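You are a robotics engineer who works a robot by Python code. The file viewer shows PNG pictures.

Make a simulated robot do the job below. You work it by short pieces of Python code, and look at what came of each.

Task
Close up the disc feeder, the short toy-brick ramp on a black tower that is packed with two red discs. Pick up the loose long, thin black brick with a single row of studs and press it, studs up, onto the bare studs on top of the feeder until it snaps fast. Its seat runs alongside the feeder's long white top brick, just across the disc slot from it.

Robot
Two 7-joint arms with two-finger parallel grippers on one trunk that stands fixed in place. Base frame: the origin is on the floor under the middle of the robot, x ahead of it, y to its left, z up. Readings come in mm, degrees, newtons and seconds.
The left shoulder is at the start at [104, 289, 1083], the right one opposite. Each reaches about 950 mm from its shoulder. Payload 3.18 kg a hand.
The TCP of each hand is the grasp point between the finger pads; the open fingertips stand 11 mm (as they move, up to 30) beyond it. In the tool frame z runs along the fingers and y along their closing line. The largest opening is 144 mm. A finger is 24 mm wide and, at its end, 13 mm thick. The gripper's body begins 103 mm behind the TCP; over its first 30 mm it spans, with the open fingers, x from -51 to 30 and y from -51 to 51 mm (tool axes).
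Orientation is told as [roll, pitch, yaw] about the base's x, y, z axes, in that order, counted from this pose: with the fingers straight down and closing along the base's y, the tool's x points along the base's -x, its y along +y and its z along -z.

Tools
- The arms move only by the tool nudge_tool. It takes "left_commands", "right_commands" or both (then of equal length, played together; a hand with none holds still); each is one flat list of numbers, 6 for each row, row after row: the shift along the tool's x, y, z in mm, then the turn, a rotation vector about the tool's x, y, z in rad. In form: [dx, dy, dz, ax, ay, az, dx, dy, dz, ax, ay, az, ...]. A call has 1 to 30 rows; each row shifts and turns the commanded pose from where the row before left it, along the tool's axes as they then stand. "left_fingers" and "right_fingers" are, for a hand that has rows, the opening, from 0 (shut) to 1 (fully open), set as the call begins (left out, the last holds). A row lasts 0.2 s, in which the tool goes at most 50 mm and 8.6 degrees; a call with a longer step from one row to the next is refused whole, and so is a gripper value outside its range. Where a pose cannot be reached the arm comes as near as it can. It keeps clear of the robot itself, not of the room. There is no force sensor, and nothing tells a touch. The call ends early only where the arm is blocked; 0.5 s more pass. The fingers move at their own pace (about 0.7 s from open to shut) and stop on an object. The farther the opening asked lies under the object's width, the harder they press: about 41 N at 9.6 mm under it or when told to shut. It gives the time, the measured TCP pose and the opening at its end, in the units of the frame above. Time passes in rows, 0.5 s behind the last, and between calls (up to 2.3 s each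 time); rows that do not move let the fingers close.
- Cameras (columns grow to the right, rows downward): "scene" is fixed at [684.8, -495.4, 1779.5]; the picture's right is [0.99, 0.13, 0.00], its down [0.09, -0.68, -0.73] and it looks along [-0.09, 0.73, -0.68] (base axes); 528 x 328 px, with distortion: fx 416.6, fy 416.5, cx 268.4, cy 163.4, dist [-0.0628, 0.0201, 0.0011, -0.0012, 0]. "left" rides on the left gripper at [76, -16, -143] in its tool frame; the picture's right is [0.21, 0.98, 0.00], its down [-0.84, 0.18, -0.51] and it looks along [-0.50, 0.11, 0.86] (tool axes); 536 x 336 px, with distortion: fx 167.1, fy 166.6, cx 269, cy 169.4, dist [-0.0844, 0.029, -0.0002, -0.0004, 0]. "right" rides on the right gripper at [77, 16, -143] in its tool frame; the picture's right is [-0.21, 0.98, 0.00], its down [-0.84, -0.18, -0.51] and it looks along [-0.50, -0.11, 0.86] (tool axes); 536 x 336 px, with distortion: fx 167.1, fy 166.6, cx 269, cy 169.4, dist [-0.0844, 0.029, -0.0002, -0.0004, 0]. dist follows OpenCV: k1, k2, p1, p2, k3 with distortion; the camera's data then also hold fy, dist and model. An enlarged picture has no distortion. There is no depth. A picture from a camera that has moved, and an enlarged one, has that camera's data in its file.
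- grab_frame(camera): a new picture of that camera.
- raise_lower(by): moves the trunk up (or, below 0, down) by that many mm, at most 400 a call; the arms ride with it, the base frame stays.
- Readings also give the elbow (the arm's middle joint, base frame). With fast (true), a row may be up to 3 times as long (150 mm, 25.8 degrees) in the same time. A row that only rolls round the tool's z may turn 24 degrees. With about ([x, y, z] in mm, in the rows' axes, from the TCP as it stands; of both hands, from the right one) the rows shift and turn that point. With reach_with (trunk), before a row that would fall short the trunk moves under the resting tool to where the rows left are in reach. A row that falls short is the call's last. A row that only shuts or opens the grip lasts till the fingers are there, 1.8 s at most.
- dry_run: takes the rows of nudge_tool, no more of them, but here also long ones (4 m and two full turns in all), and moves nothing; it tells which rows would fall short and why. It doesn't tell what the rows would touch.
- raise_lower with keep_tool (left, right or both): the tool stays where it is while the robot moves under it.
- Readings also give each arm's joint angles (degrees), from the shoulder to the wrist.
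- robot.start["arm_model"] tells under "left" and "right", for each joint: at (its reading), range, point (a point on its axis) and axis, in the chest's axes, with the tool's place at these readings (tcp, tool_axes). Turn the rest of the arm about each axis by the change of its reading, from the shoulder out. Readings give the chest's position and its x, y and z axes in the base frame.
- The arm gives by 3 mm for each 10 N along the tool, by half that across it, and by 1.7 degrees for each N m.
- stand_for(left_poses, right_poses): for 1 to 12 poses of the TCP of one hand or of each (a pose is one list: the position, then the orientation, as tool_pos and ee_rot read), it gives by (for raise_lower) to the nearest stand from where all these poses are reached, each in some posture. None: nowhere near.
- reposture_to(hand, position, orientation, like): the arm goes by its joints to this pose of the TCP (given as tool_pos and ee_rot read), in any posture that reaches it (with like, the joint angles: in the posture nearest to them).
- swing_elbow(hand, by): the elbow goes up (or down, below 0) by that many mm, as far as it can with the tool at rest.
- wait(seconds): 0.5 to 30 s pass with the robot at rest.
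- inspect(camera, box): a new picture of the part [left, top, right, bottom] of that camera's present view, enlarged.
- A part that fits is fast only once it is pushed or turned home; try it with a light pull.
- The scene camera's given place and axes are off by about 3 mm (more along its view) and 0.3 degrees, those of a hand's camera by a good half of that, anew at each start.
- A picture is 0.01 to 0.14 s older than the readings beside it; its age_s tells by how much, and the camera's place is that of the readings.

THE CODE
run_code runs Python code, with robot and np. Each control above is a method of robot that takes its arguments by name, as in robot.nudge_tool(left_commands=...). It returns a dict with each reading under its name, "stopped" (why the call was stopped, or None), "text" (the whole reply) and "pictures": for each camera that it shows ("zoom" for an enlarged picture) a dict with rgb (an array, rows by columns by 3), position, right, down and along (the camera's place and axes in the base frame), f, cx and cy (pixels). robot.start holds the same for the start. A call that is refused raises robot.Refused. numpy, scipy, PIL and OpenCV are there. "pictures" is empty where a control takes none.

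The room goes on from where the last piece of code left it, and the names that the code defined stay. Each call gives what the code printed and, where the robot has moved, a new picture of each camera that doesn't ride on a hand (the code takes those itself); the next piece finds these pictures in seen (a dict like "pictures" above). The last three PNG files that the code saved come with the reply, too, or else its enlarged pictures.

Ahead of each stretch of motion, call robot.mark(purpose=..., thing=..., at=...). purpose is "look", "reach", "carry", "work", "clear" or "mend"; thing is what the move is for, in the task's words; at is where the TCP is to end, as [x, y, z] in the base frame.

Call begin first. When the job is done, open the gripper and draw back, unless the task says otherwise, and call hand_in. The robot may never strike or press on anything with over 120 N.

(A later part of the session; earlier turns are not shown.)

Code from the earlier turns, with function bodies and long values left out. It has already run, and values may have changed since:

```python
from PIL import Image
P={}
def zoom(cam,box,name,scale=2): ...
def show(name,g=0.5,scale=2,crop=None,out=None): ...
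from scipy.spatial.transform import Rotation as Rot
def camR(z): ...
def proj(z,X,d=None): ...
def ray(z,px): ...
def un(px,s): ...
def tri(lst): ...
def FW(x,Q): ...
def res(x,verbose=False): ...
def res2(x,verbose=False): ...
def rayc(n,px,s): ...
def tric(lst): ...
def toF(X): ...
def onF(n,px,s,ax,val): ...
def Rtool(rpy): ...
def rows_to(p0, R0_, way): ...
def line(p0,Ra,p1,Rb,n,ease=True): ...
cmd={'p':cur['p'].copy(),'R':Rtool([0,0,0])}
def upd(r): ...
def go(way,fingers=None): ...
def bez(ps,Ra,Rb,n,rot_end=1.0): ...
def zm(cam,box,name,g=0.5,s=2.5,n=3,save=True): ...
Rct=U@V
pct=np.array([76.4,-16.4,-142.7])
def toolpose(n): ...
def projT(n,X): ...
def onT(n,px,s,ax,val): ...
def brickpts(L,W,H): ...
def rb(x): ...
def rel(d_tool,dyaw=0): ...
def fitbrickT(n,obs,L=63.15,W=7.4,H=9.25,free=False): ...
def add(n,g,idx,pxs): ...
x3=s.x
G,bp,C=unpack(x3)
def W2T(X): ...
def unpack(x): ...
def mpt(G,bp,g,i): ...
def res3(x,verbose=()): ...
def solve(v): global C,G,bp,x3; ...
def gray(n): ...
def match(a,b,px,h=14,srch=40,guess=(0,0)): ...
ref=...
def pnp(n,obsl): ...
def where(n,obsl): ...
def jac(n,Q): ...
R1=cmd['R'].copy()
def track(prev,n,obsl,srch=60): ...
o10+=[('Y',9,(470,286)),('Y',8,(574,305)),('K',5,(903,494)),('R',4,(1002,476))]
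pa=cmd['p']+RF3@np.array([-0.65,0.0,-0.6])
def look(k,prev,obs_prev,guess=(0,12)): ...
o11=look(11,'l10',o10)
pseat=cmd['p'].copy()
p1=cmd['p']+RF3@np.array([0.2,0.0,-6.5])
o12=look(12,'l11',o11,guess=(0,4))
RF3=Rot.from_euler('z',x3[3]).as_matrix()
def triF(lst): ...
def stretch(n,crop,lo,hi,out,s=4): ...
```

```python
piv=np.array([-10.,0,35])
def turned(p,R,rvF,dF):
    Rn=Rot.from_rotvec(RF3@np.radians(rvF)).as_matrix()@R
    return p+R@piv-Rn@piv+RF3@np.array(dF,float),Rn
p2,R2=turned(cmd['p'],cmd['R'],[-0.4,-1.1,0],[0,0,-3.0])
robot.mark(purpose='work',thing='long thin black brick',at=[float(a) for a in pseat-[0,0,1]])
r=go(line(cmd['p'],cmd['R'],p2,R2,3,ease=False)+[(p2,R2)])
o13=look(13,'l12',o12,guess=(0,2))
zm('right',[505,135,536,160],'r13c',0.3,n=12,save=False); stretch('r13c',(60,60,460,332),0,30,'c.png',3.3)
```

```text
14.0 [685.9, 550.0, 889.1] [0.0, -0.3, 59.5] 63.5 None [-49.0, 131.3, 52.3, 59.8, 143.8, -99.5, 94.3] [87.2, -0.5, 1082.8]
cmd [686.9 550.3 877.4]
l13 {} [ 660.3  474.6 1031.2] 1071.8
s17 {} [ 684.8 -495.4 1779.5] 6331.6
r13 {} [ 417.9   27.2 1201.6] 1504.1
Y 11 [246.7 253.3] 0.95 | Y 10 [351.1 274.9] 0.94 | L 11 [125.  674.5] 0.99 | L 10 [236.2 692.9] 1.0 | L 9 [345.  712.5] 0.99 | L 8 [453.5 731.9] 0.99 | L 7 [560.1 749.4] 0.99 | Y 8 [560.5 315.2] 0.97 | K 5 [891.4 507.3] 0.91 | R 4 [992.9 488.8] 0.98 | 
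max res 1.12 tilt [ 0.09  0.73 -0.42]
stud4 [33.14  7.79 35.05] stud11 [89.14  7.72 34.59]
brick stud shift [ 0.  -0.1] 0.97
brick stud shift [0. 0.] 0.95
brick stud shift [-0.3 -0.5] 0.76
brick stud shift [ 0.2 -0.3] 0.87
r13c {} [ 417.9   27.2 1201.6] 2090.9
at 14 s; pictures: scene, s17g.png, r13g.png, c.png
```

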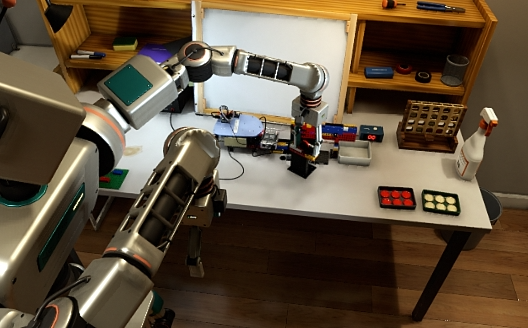

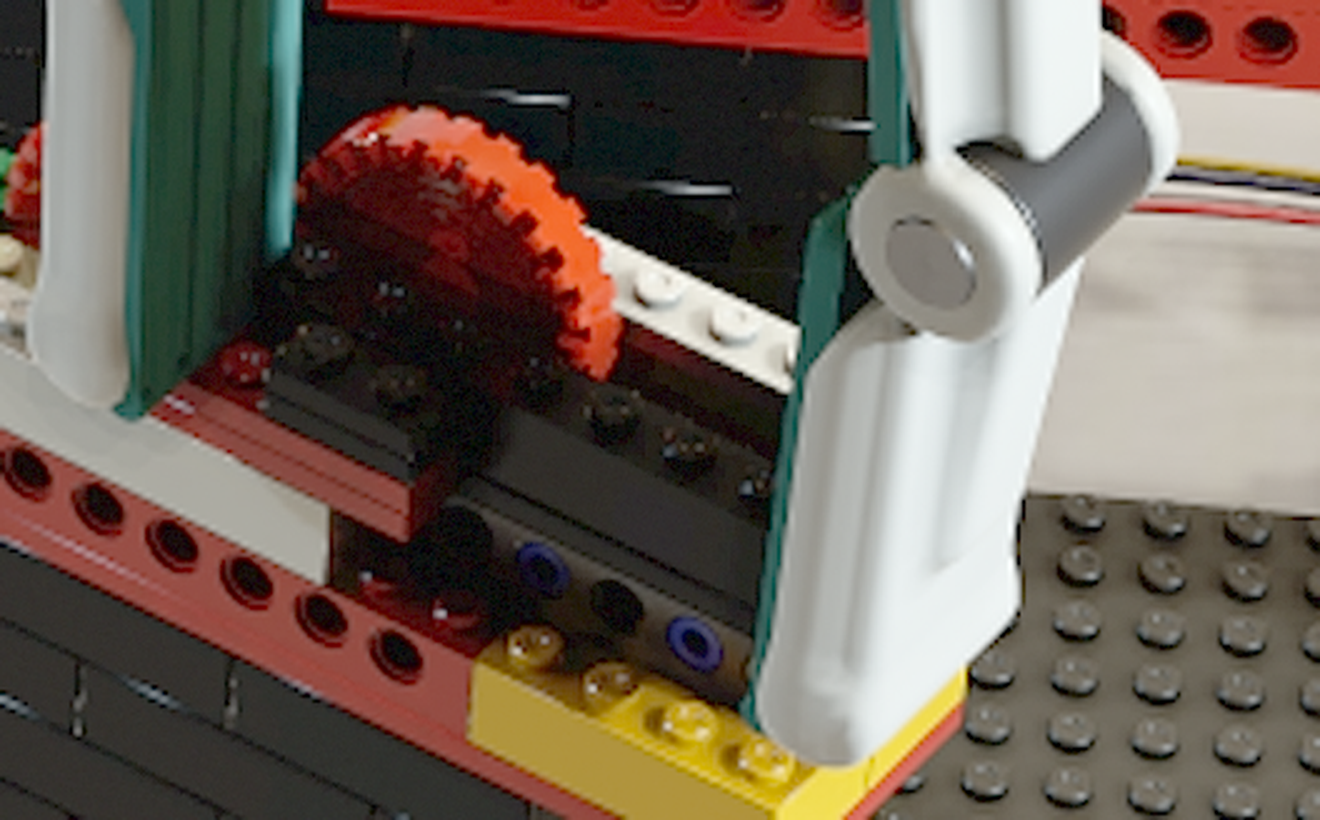

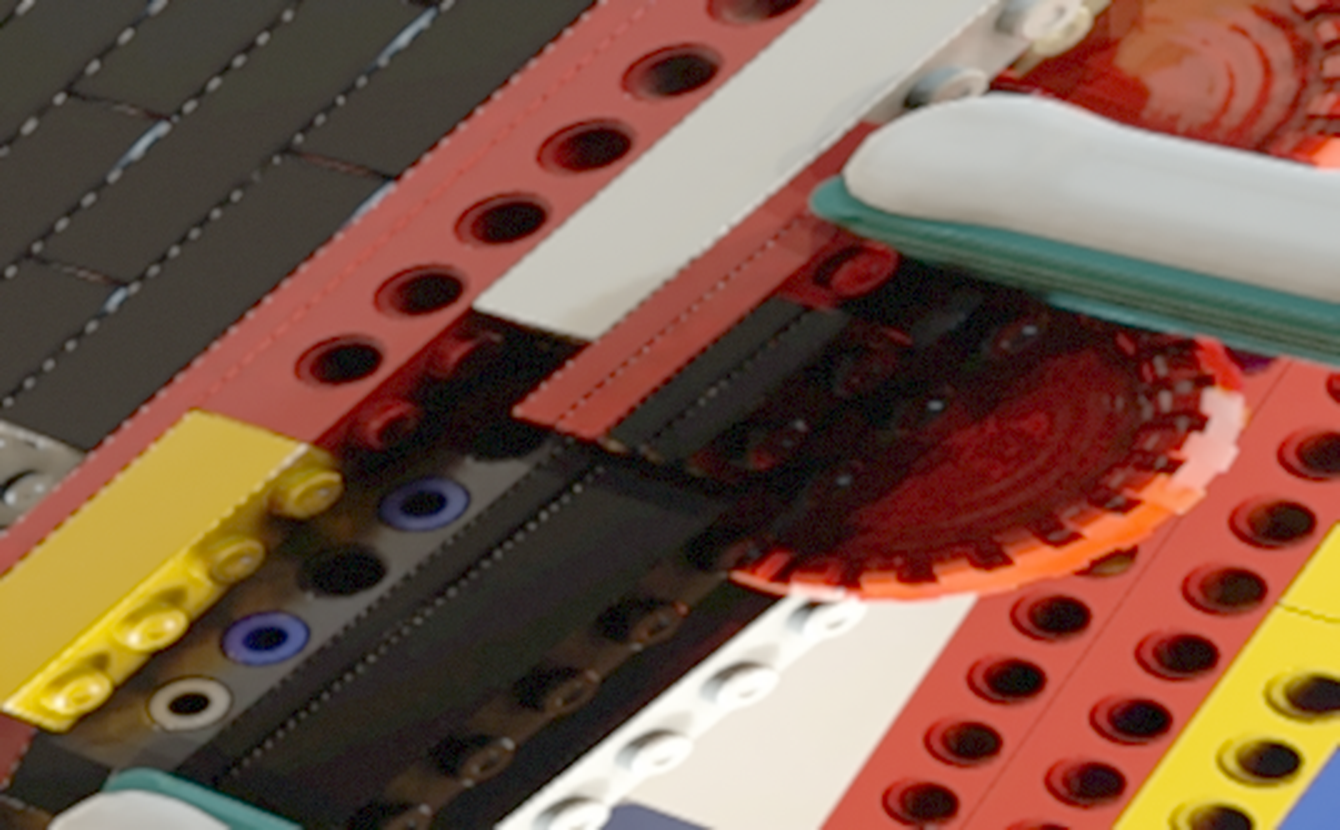

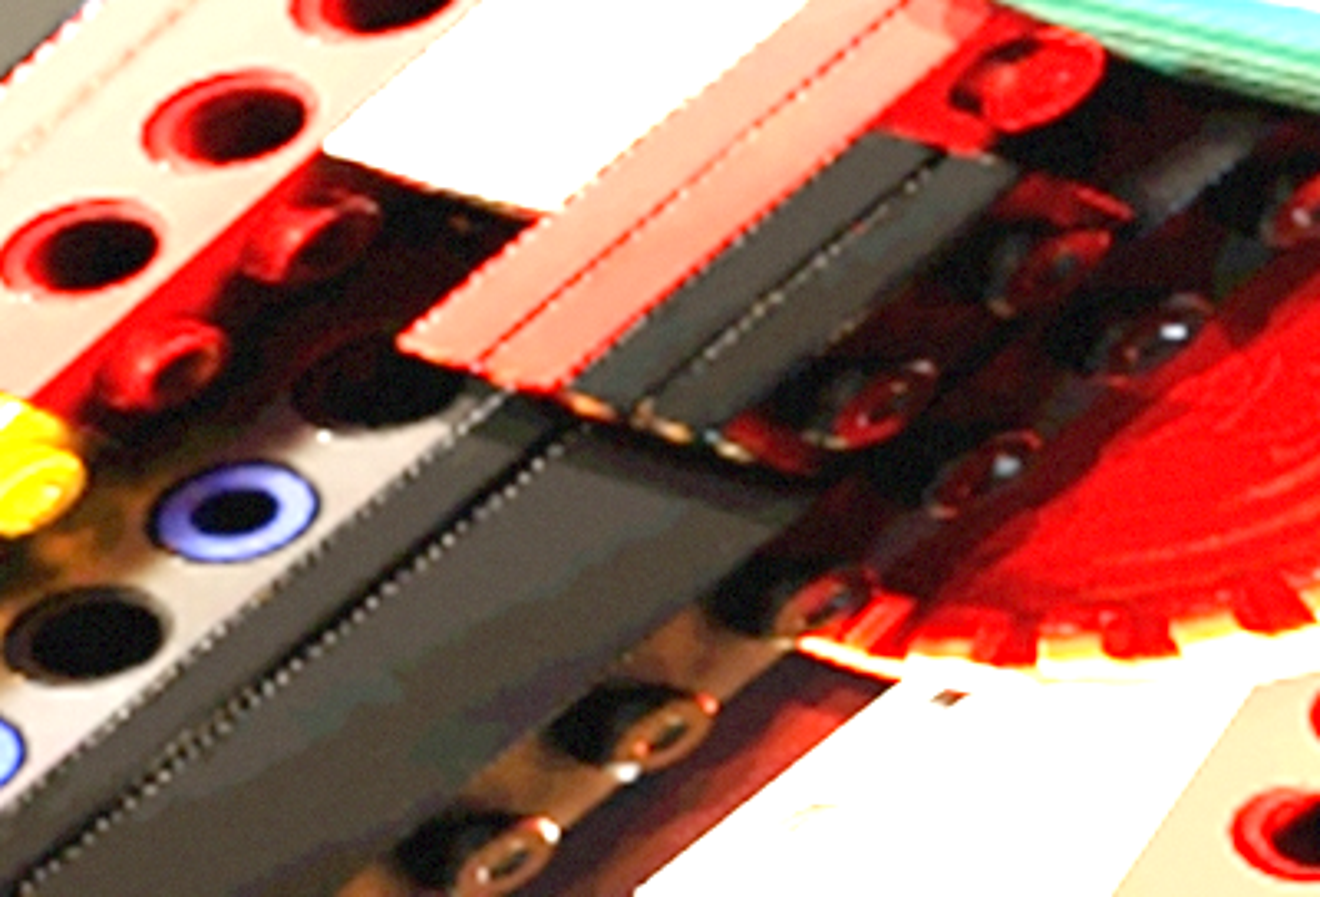

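```python
pu=pseat+[0,0,0.4]
pup=pu+RF3@np.array([0,0,12.0])
robot.mark(purpose='clear',thing='long thin black brick',at=[float(a) for a in pup])
r=go(line(cmd['p'],cmd['R'],pu,R1,3))
r=go([(pu,R1)]+line(pu,R1,pup,R1,2,ease=False),71/144)
zm('left',[232,128,314,179],'l14',0.42,n=6)
zm('scene',[294,138,326,158],'s18',0.42,n=6)
zm('right',[505,130,536,165],'r14',0.42,n=6)
```

```text
15.2 [688.1, 549.5, 888.5] [-0.1, 0.0, 59.8] 63.5 None [-48.7, 131.4, 52.1, 59.6, 144.2, -99.7, 94.5] [89.0, -0.9, 1081.3]
cmd [687.2 549.9 887.2]
16.7 [686.0, 549.7, 900.2] [-0.1, 0.0, 59.7] 70.2 None [-47.4, 131.5, 51.7, 59.4, 145.2, -101.1, 94.9] [88.9, -0.9, 1081.6]
cmd [687.2 549.9 899.2]
l14 {} [ 663.3  476.  1043. ] 1071.8
s18 {} [ 684.8 -495.4 1779.5] 6331.6
r14 {} [ 417.8   28.9 1201.8] 1504.1
at 17 s; pictures: scene, l14g.png, s18g.png, r14g.png
```

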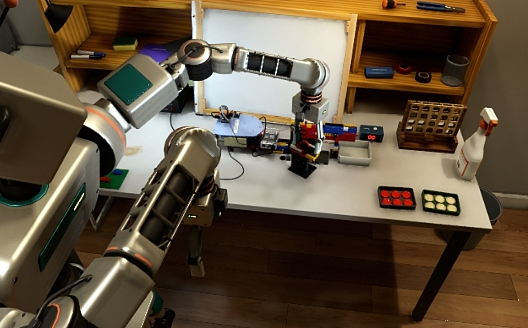

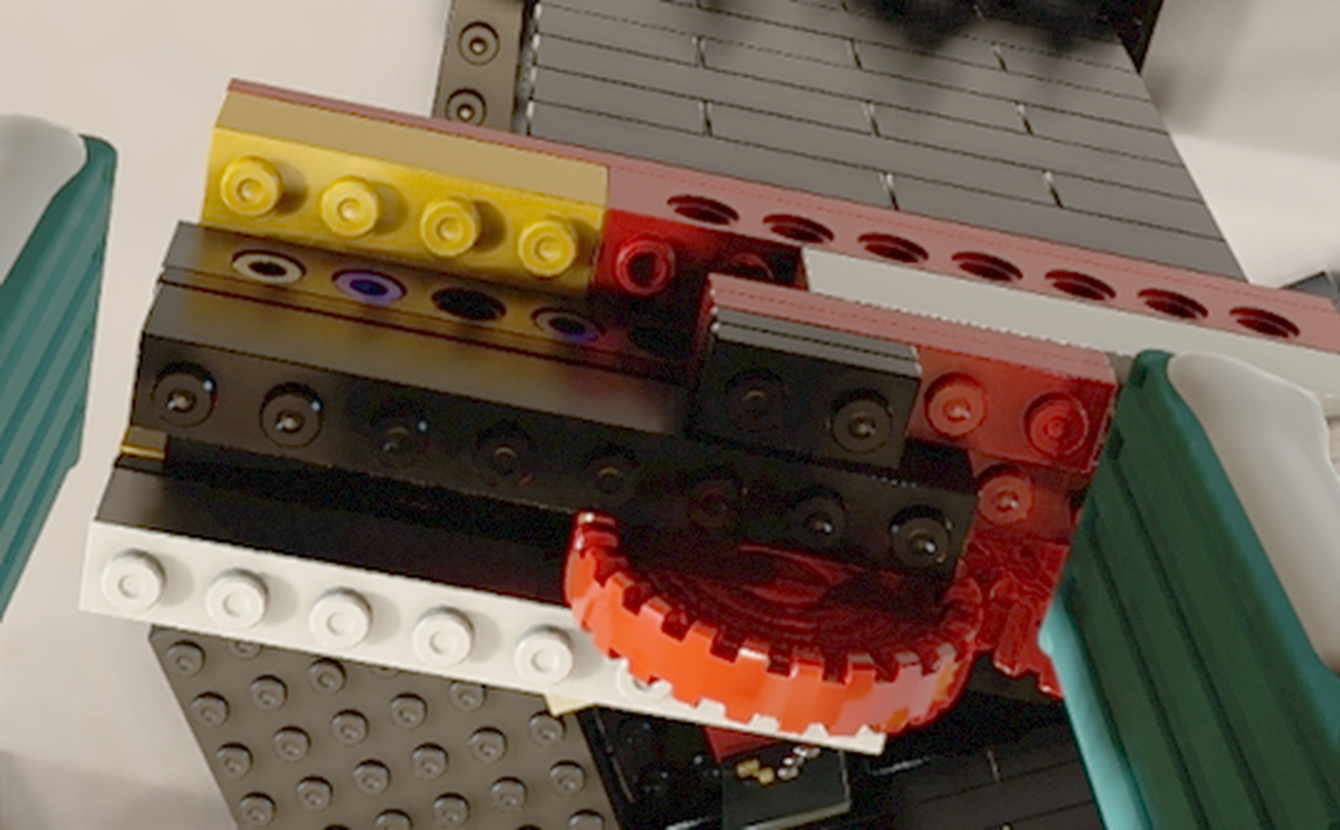

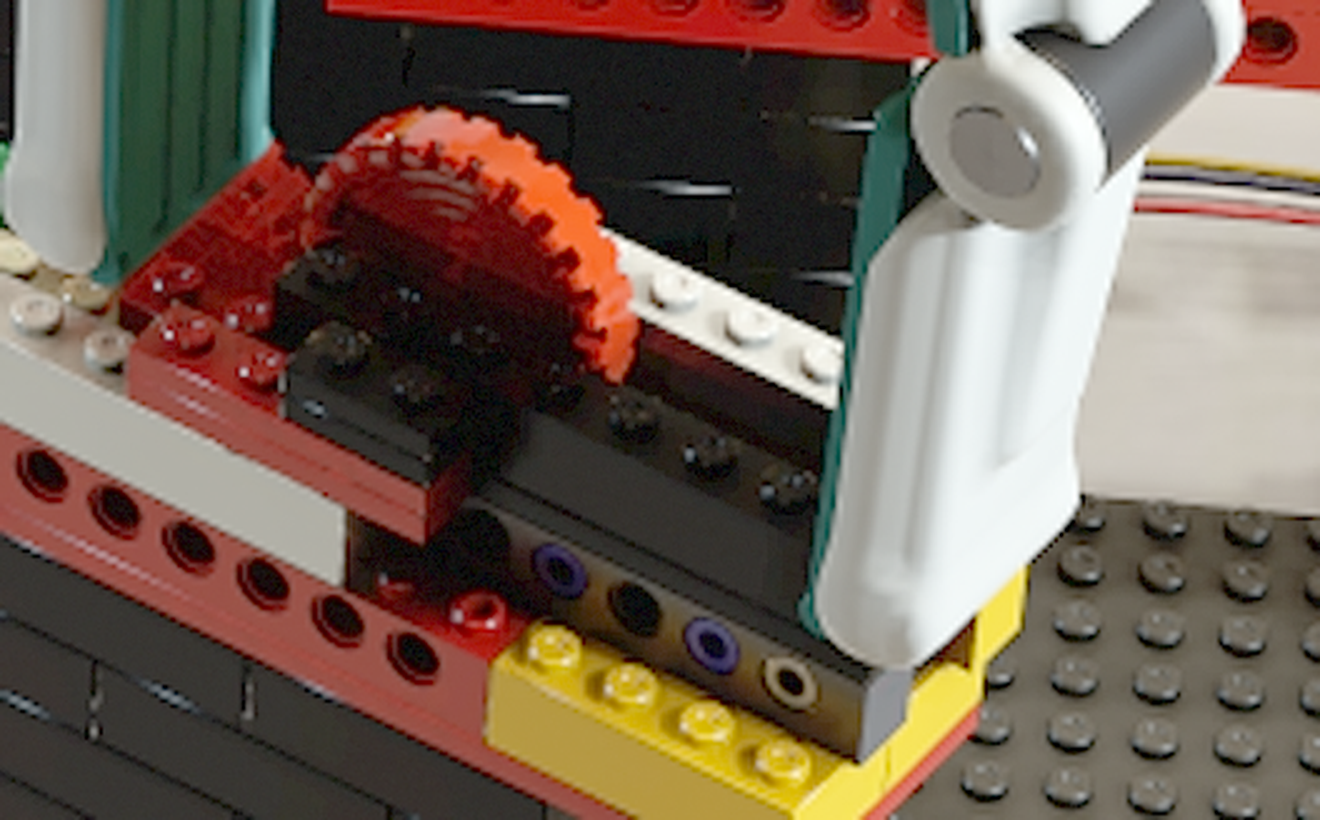

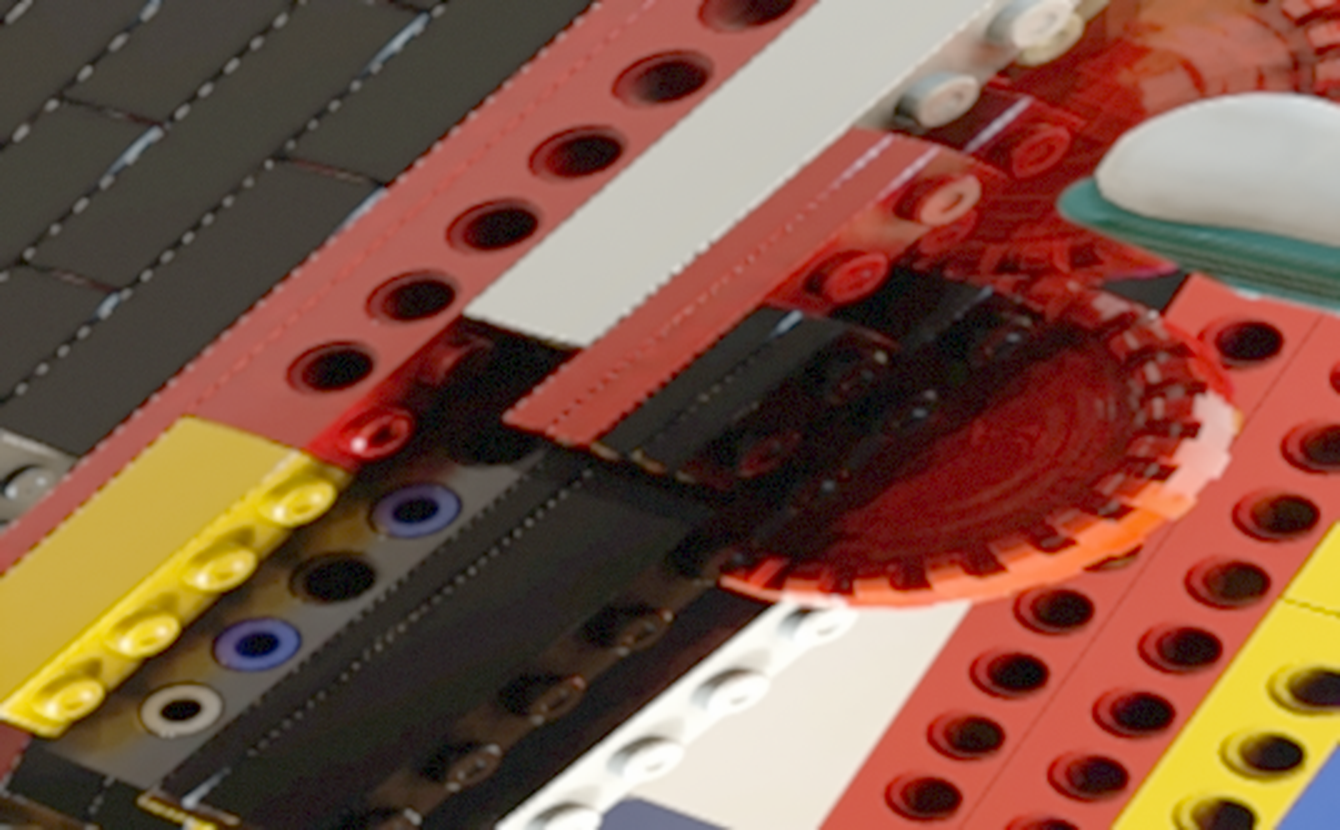

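```python
g14={('Y',11):(249,187),('Y',10):(349,207),('Y',9):(448,227),('Y',8):(546,247),('L',11):(131,581),('L',10):(235,601),('L',9):(339,620),('L',8):(442,639),('L',7):(543,658),('R',4):(956,406),('K',5):(862,428)}
o14=[]
for g,i,p in ref:
    q,sc=match('l8','l14',p,h=30,srch=8,guess=tuple(np.array(g14[g,i])-p)); print(g,i,q.round(1),round(sc,2),end='|'); o14.append((g,i,q if sc>0.75 else np.array(g14[g,i])))
o14+=[('R',3,(1057,425)),('Rb',3,(1005,496))]
print(); where('l14',o14)
R14,t14,_=pnp('l14',o14)
def rayF(n,px,R,t):
    z=P[n];p=un(px,2.5); d=np.array([(p[0]-z['cx'])/z['f'],(p[1]-z['cy'])/z['f'],1])@Rct
    return (pct-t)@R,d@R
for p in [(181,398),(290,419),(398,439),(504,458),(610,479),(715,500),(819,520),(922,541)]:
    o,d=rayF('l14',p,R14,t14); print((o+d*(7.85-o[1])/d[1]).round(2))
for nm,q in {'TCP':[0,0,0],'closed tip far edge':[-12.3,-0.3,30.3],'closed tip near edge':[11.5,-0.3,30.3]}.items(): print(nm,((np.array(q)-t14)@R14).round(1))
for p,y in [((1040,647),34.8),((1139,353),34.8),((117,152),-35.4),((79,463),-35.4)]:
    q=onT('l14',p,2.5,1,y); q2=onT('l14',p,2.5,2,27.8); print(q.round(1),q2.round(1),((q2-t14)@R14).round(1))
zm('right',[505,135,536,160],'r14c',0.3,n=12,save=False); stretch('r14c',(60,60,460,332),0,30,'c.png',3.3)
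zm('scene',[300,146,316,156],'s18c',0.3,n=12,save=False); stretch('s18c',(100,40,440,270),0,25,'a.png')
```

```text
Y 11 [248.8 187.4] 0.85|Y 10 [348.7 207.9] 0.8|Y 9 [447.6 227.3] 0.96|Y 8 [546.1 246.9] 0.95|L 11 [130.9 583.7] 0.99|L 10 [236.  602.2] 0.99|L 9 [339.7 622.2] 0.99|L 8 [442.9 640.5] 0.99|L 7 [544.7 659. ] 0.99|R 4 [950.3 414. ] 0.51|K 5 [861.7 425.2] 0.54|
max res 1.88 tilt [-0.08  0.47 -0.38]
stud4 [31.71  8.34 46.88] stud11 [87.71  8.3  46.58]
[89.15  7.85 34.41]
[81.13  7.85 34.45]
[73.12  7.85 34.37]
[65.19  7.85 34.18]
[57.18  7.85 34.31]
[49.18  7.85 34.49]
[41.2   7.85 34.52]
[33.24  7.85 34.76]
TCP [59.6 -2.1 70.3]
closed tip far edge [59.8 10.4 40.1]
closed tip near edge [ 59.8 -13.4  39.9]
[-11.9  34.8  26.6] [-12.6  35.2  27.8] [24.4 10.6 42.7]
[11.7 34.8 26.8] [11.3 35.1 27.8] [ 24.4 -13.2  42.5]
[ 11.4 -35.4  26.8] [ 11.  -35.5  27.8] [ 95.  -13.   42.4]
[-12.2 -35.4  27.5] [-12.3 -35.4  27.8] [95.  10.4 42.5]
r14c {} [ 417.8   28.9 1201.8] 2090.9
s18c {} [ 684.8 -495.4 1779.5] 6331.6
at 17 s; pictures: c.png, a.png
```

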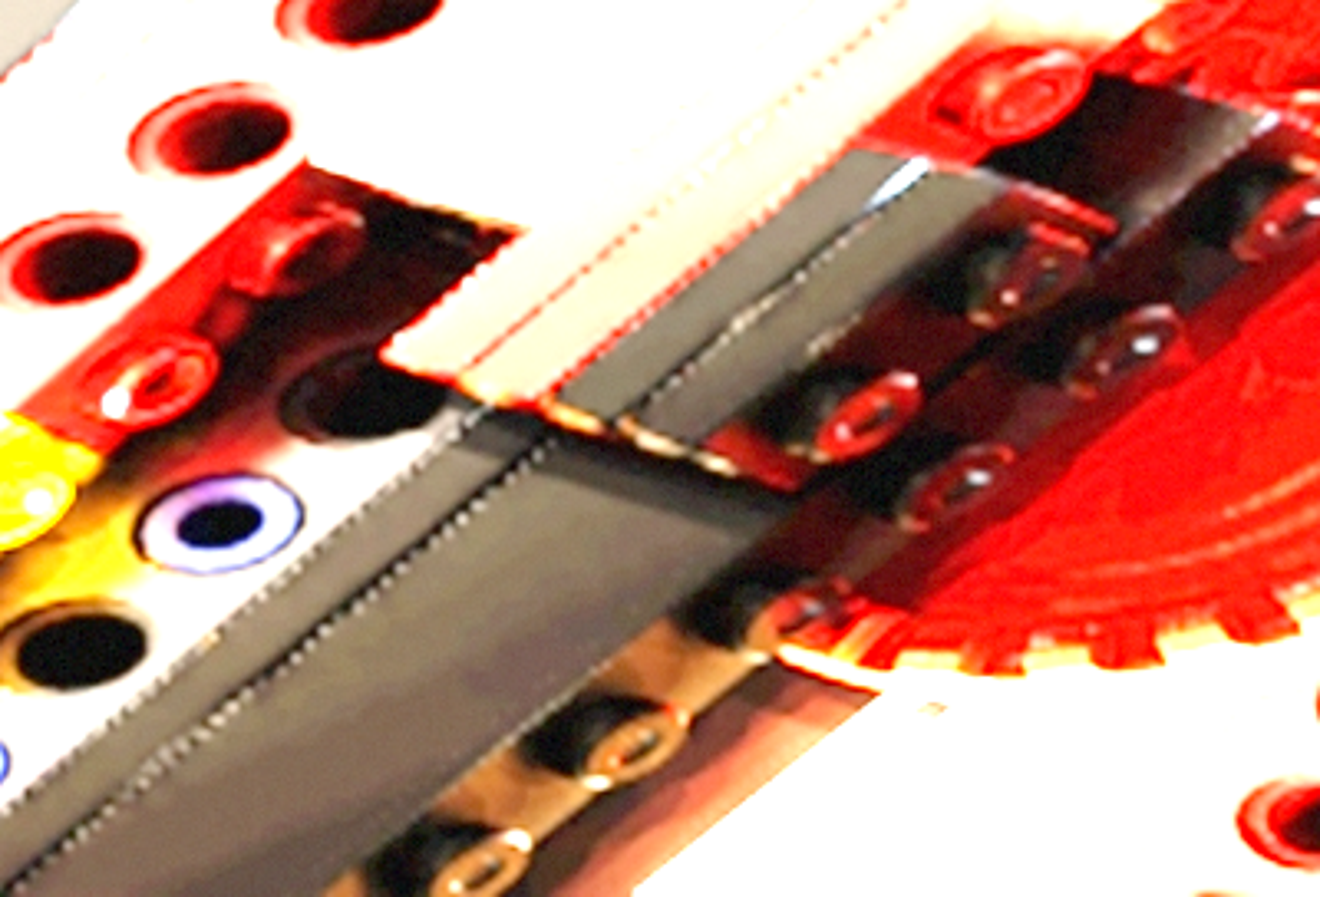

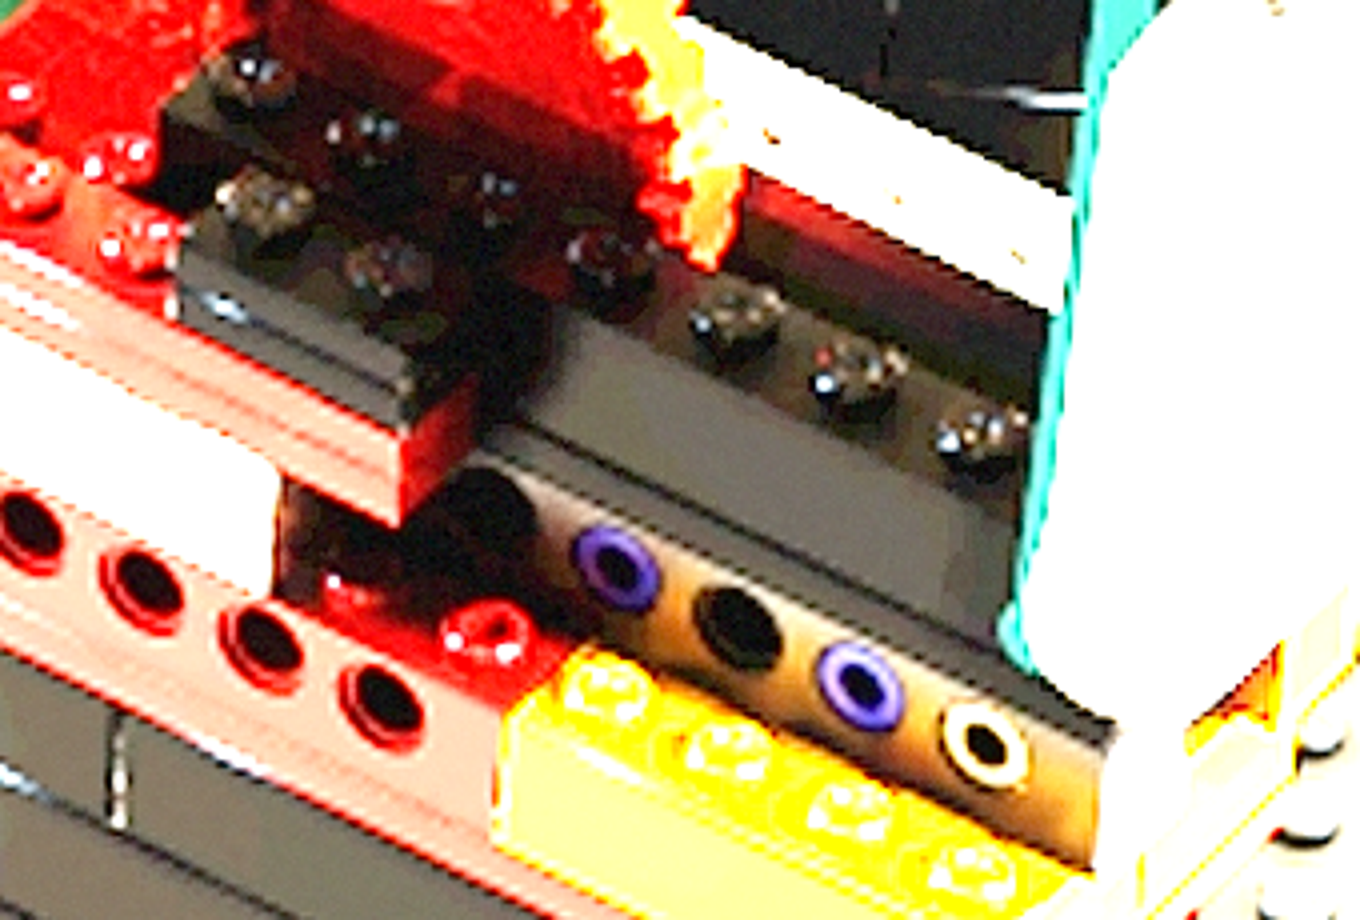

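```python
ph=cmd['p']+RF3@np.array([5.8,0.0,0.0])
robot.mark(purpose='reach',thing='long thin black brick',at=[float(a) for a in ph])
r=go(line(cmd['p'],cmd['R'],ph,R1,3),0.0)
zm('left',[232,128,314,179],'l15',0.42,n=6)
zm('scene',[294,138,326,158],'s19',0.42,n=6)
zm('right',[505,130,536,165],'r15',0.42,n=6)
```

```text
17.8 [690.3, 547.2, 900.4] [-0.1, 0.0, 59.8] 0.1 None [-48.0, 132.4, 51.8, 58.4, 145.5, -100.9, 94.7] [89.0, -0.9, 1081.6]
cmd [692.2 546.9 899.2]
l15 {} [ 667.2  471.9 1041.3] 1071.8
s19 {} [ 684.8 -495.4 1779.5] 6331.6
r15 {} [ 417.9   28.8 1201.6] 1504.1
at 18 s; pictures: scene, l15g.png, s19g.png, r15g.png
```

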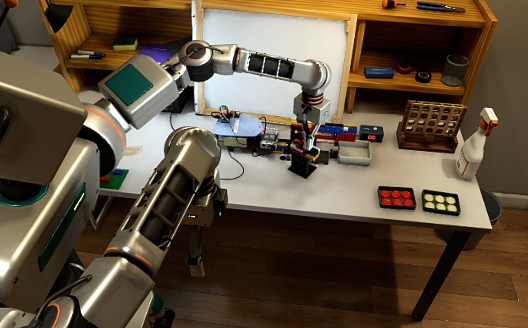

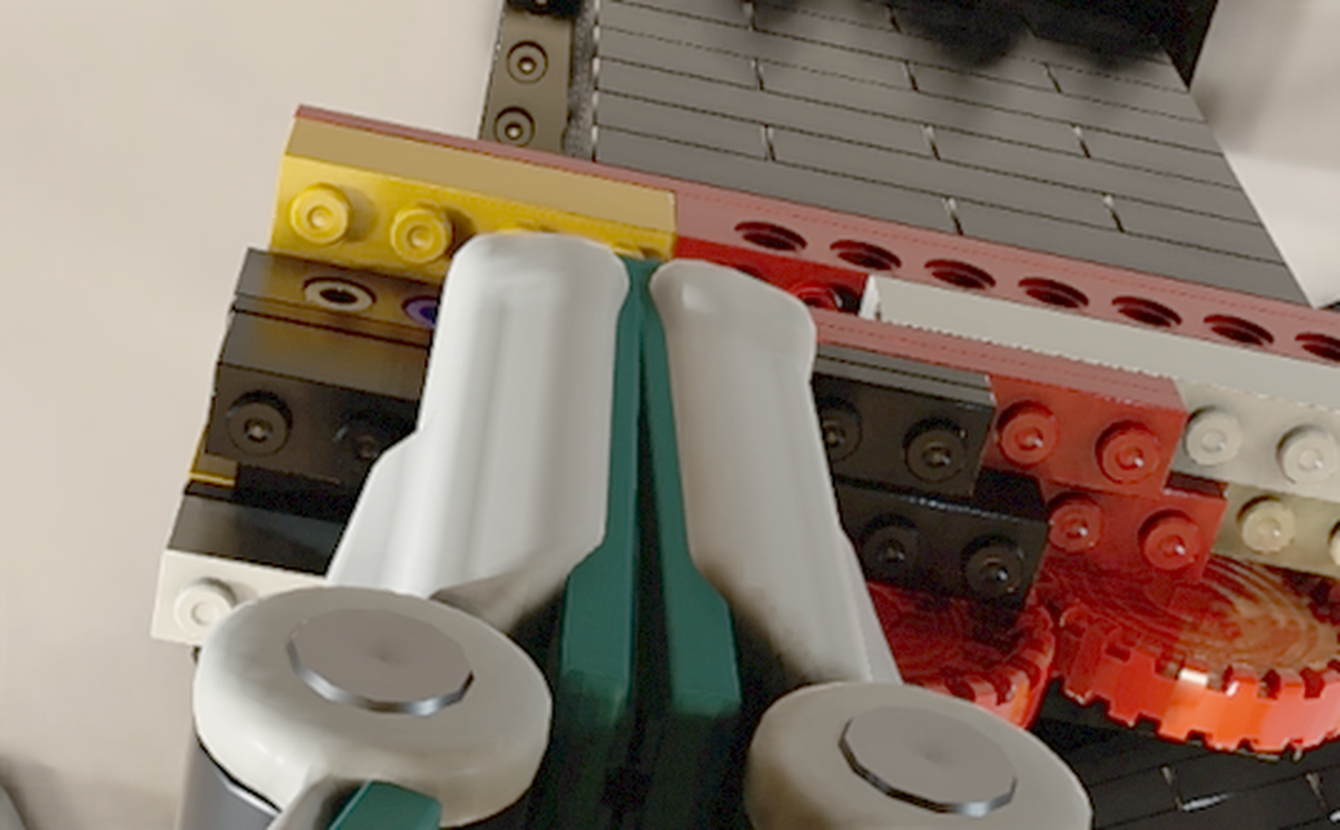

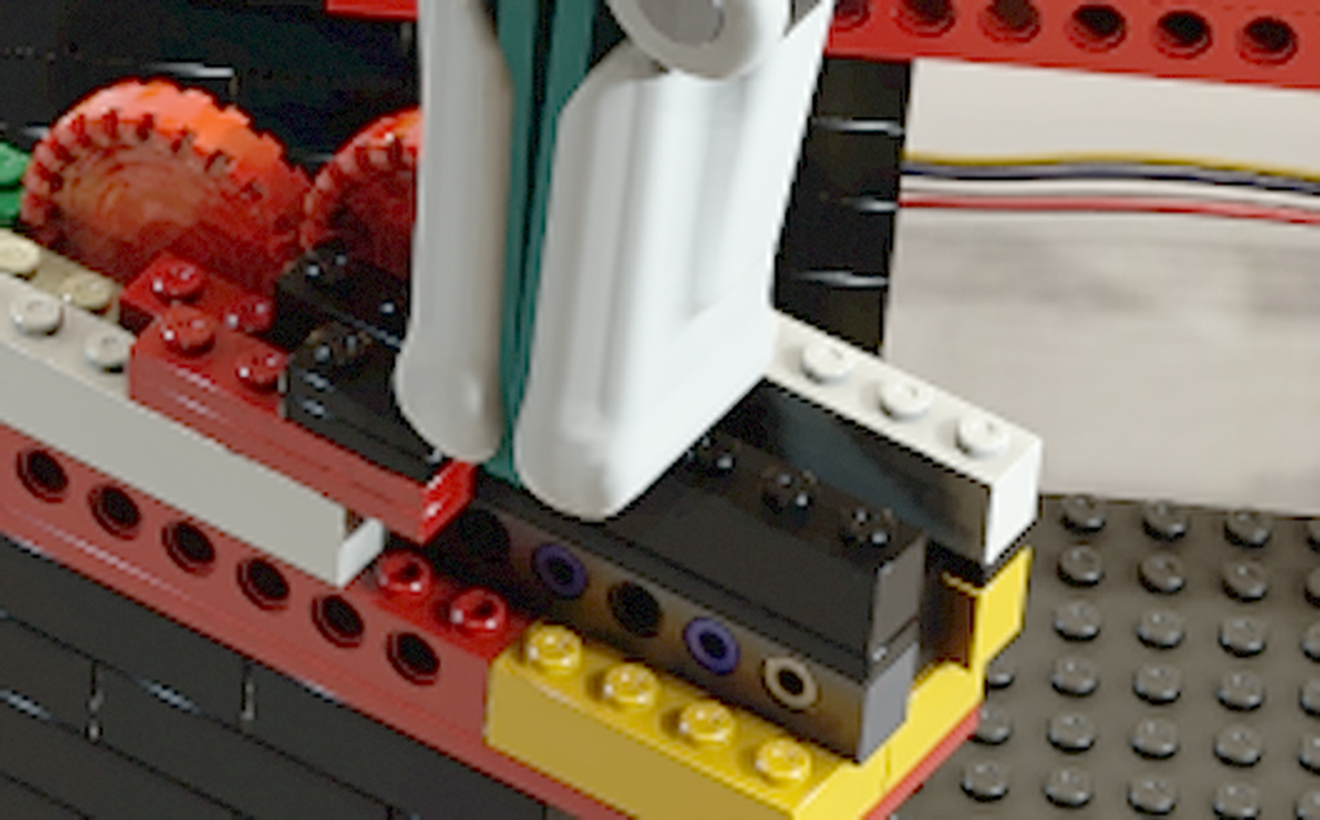

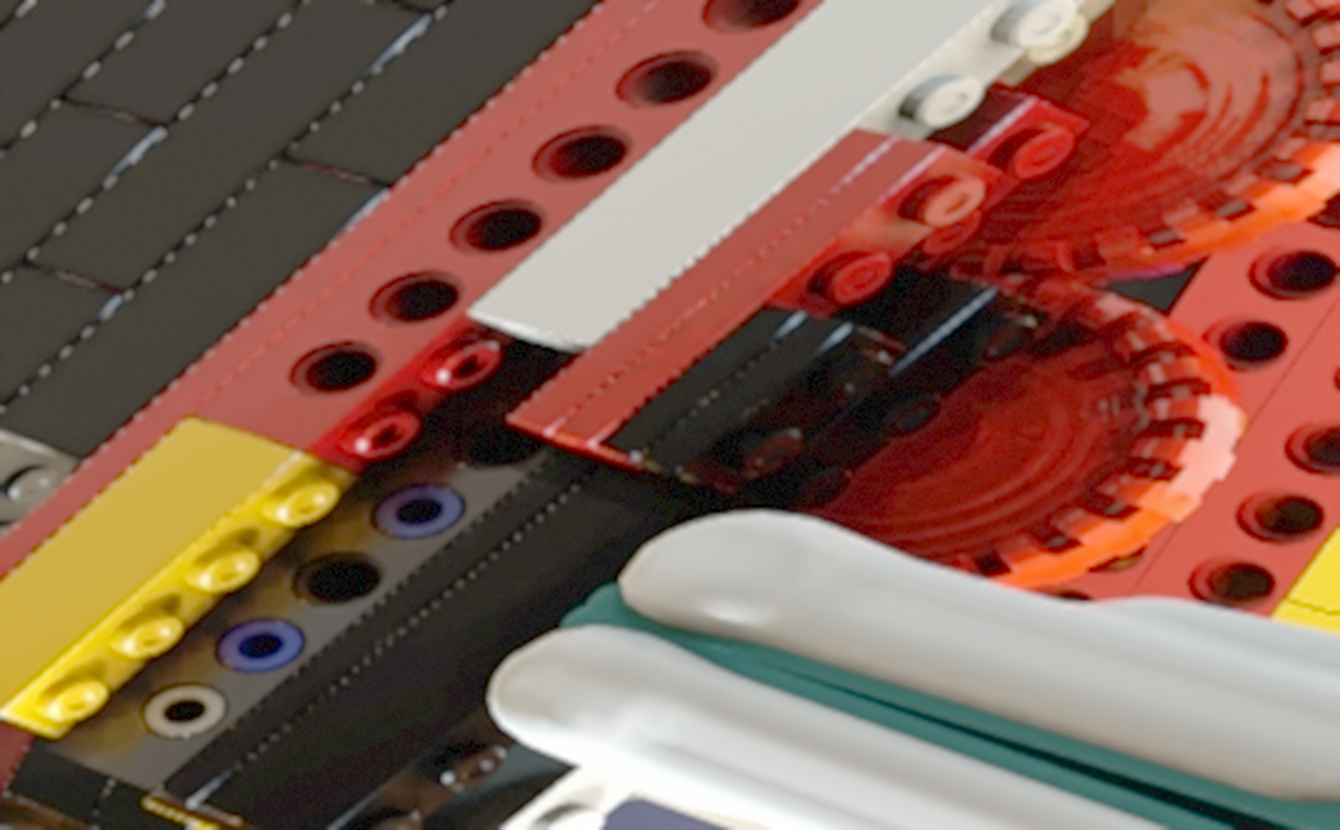

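```python
o15=[('Y',11,(319,215)),('Y',10,(419,235)),('L',11,(202,610)),('R',4,(1027,433)),('R',3,(1128,452)),('Rb',3,(1074,524)),('Rb',2,(1171,540)),('K',5,(935,454)),('W',2,(1212,439)),('W',1,(1308,456)),('T',1,(1268,526))]
R15,t15,e=pnp('l15',o15); print(np.abs(e).max())
tip=(np.array([-12.3,-0.3,30.3])-t15)@R15; print('far edge of the tips',tip.round(1))
for p in [(257,427),(890,548),(994,569)]:
    o,d=rayF('l15',p,R15,t15); print((o+d*(7.85-o[1])/d[1]).round(2))
assert abs(tip[0]-65.3)<1.5 and 9.3<tip[1]<11.5
pc_=cmd['p']+RF3@np.array([0,0,34.4-tip[2]]); pp=pc_-[0,0,9.0]
robot.mark(purpose='work',thing='long thin black brick',at=[float(a) for a in pc_])
r=go(line(cmd['p'],cmd['R'],pp,R1,6,ease=False)+[(pp,R1)])
zm('left',[232,128,314,179],'l16',0.42,n=6)
zm('scene',[294,138,326,158],'s20',0.42,n=6)
zm('right',[505,130,536,165],'r16',0.42,n=6)
```

```text
1.2763119985325488
far edge of the tips [65.6  9.6 39.6]
[89.15  7.85 34.65]
[41.34  7.85 34.74]
[33.27  7.85 34.94]
19.3 [691.4, 546.5, 893.0] [-0.3, -0.3, 59.8] 0.1 None [-48.7, 132.4, 51.6, 58.9, 144.6, -99.4, 94.4] [86.6, -0.0, 1081.9]
cmd [692.2 546.9 885. ]
l16 {} [ 665.8  468.8 1034.1] 1071.8
s20 {} [ 684.8 -495.4 1779.5] 6331.6
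r16 {} [ 417.9   28.5 1202.2] 1504.1
at 19 s; pictures: scene, l16g.png, s20g.png, r16g.png
```

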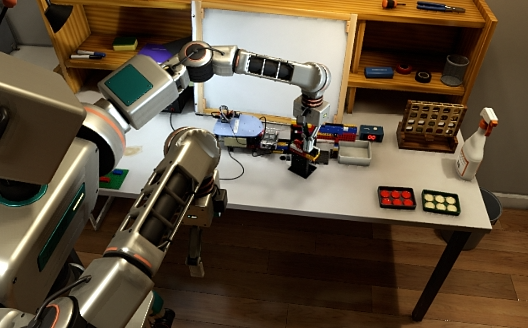

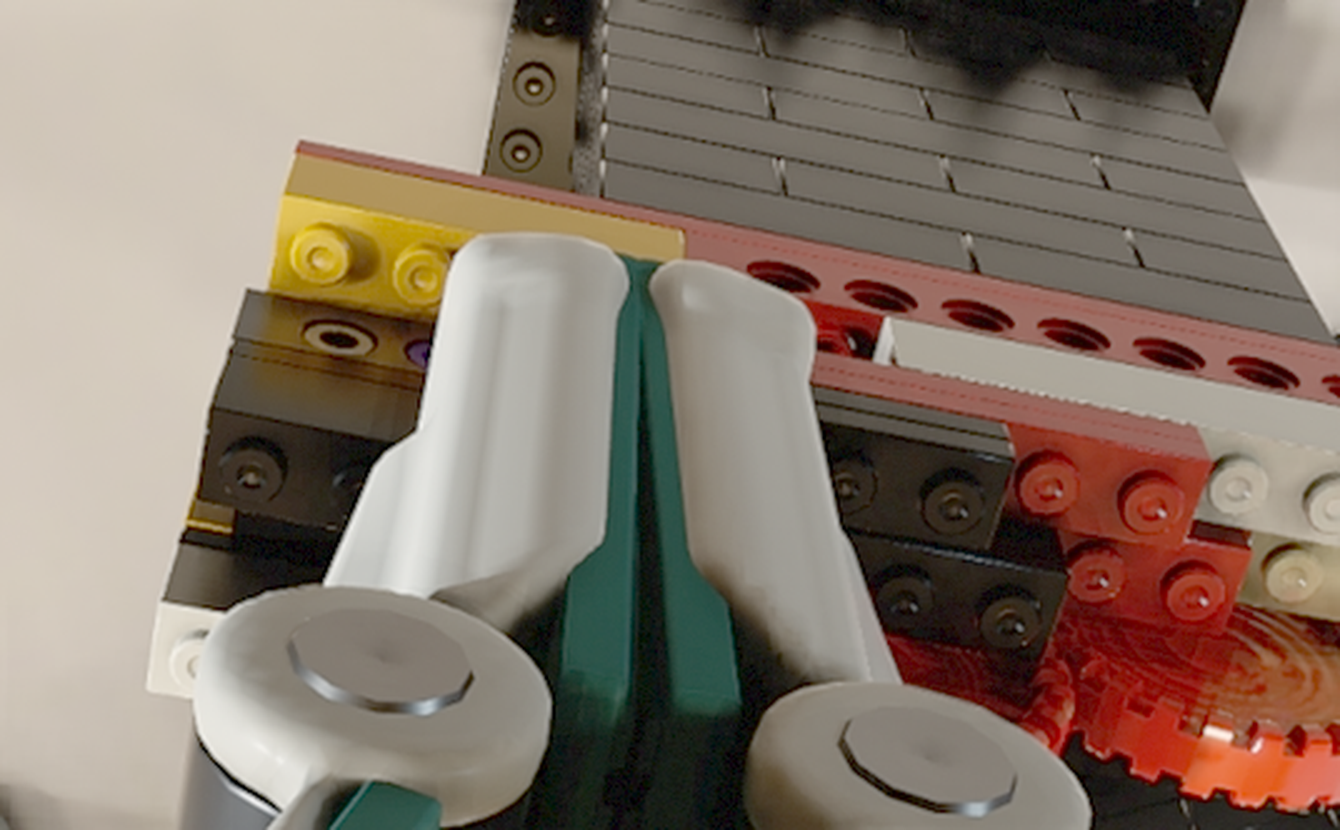

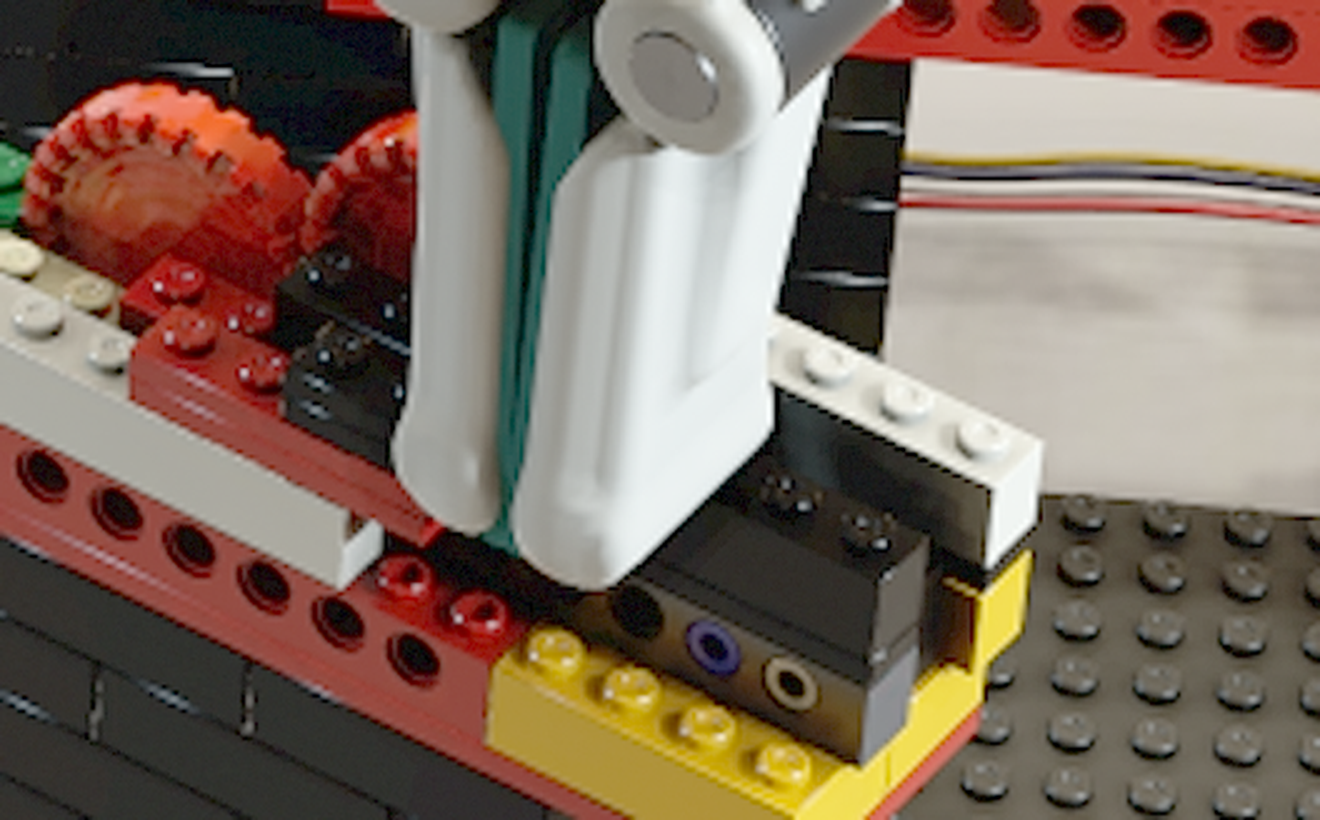

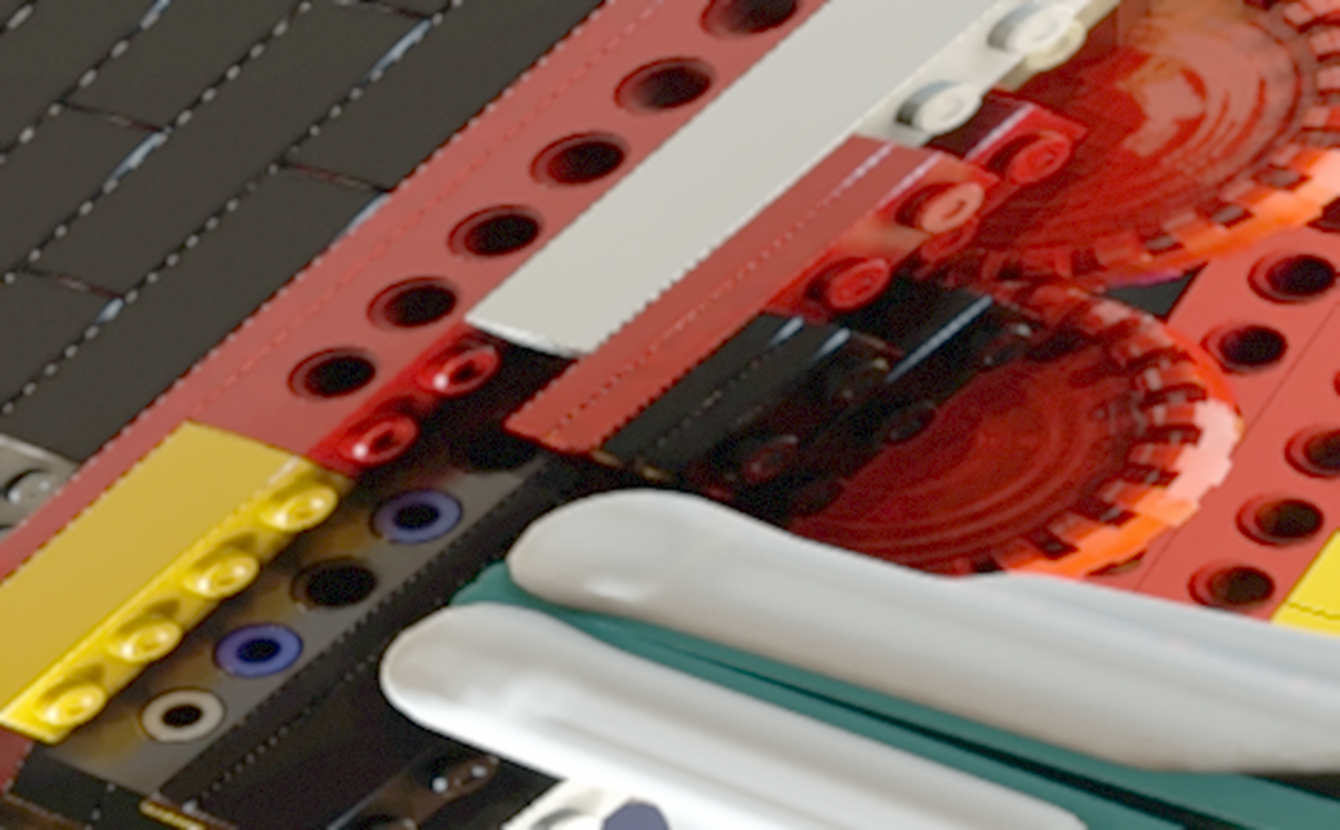

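```python
def relmove(a,b,fixed,brick,guess):
    # homography-free check: PnP on matched feeder studs, then brick studs on the plane v=7.85
    oo=[]
    for g,i,p in fixed:
        pi=np.round(p).astype(int); q,sc=match(a,b,tuple(pi),h=24,srch=28,guess=guess)
        if sc>0.8: oo.append((g,i,q+np.array(p)-pi))
    R,t,e=pnp(b,oo); print(len(oo),'pts, res',np.abs(e).max().round(2),'tips',((np.array([-12.3,-0.3,30.3])-t)@R).round(1))
    out=[]
    for p in brick:
        pi=np.round(p).astype(int); q,sc=match(a,b,tuple(pi),h=26,srch=28,guess=guess); q=q+np.array(p)-pi
        o,d=rayF(b,q,R,t); print(q.round(1),round(sc,2),(o+d*(7.85-o[1])/d[1]).round(2)); out.append(q)
    return oo,out
bk15=[(257,427),(890,548),(994,569)]
f15=[o for o in o15 if o[0]!='L' and o[2][0]<1290]
relmove('l15','l15',f15,bk15,(0,0))
f16,bk16=relmove('l15','l16',f15,bk15,(12,48))
zm('scene',[305,147,321,157],'s20c',0.3,n=12,save=False); stretch('s20c',(100,40,440,270),0,25,'a.png')
for n in ['s19','s20']: stretch(n,(260,170,420,310),0,30,n+'x.png',6)
```

```text
9 pts, res 1.2 tips [65.6  9.5 39.7]
[257. 427.] 1.0 [89.19  7.85 34.58]
[890. 548.] 1.0 [41.35  7.85 34.73]
[994. 569.] 1.0 [33.29  7.85 34.94]
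8 pts, res 1.57 tips [66.4  9.  32.7]
[250.9 473.7] 0.91 [89.59  7.85 34.13]
[904.7 599.3] 0.69 [41.49  7.85 34.43]
[1010.3  620.8] 0.89 [33.51  7.85 34.68]
s20c {} [ 684.8 -495.4 1779.5] 6331.6
at 19 s; pictures: a.png, s19x.png, s20x.png
```

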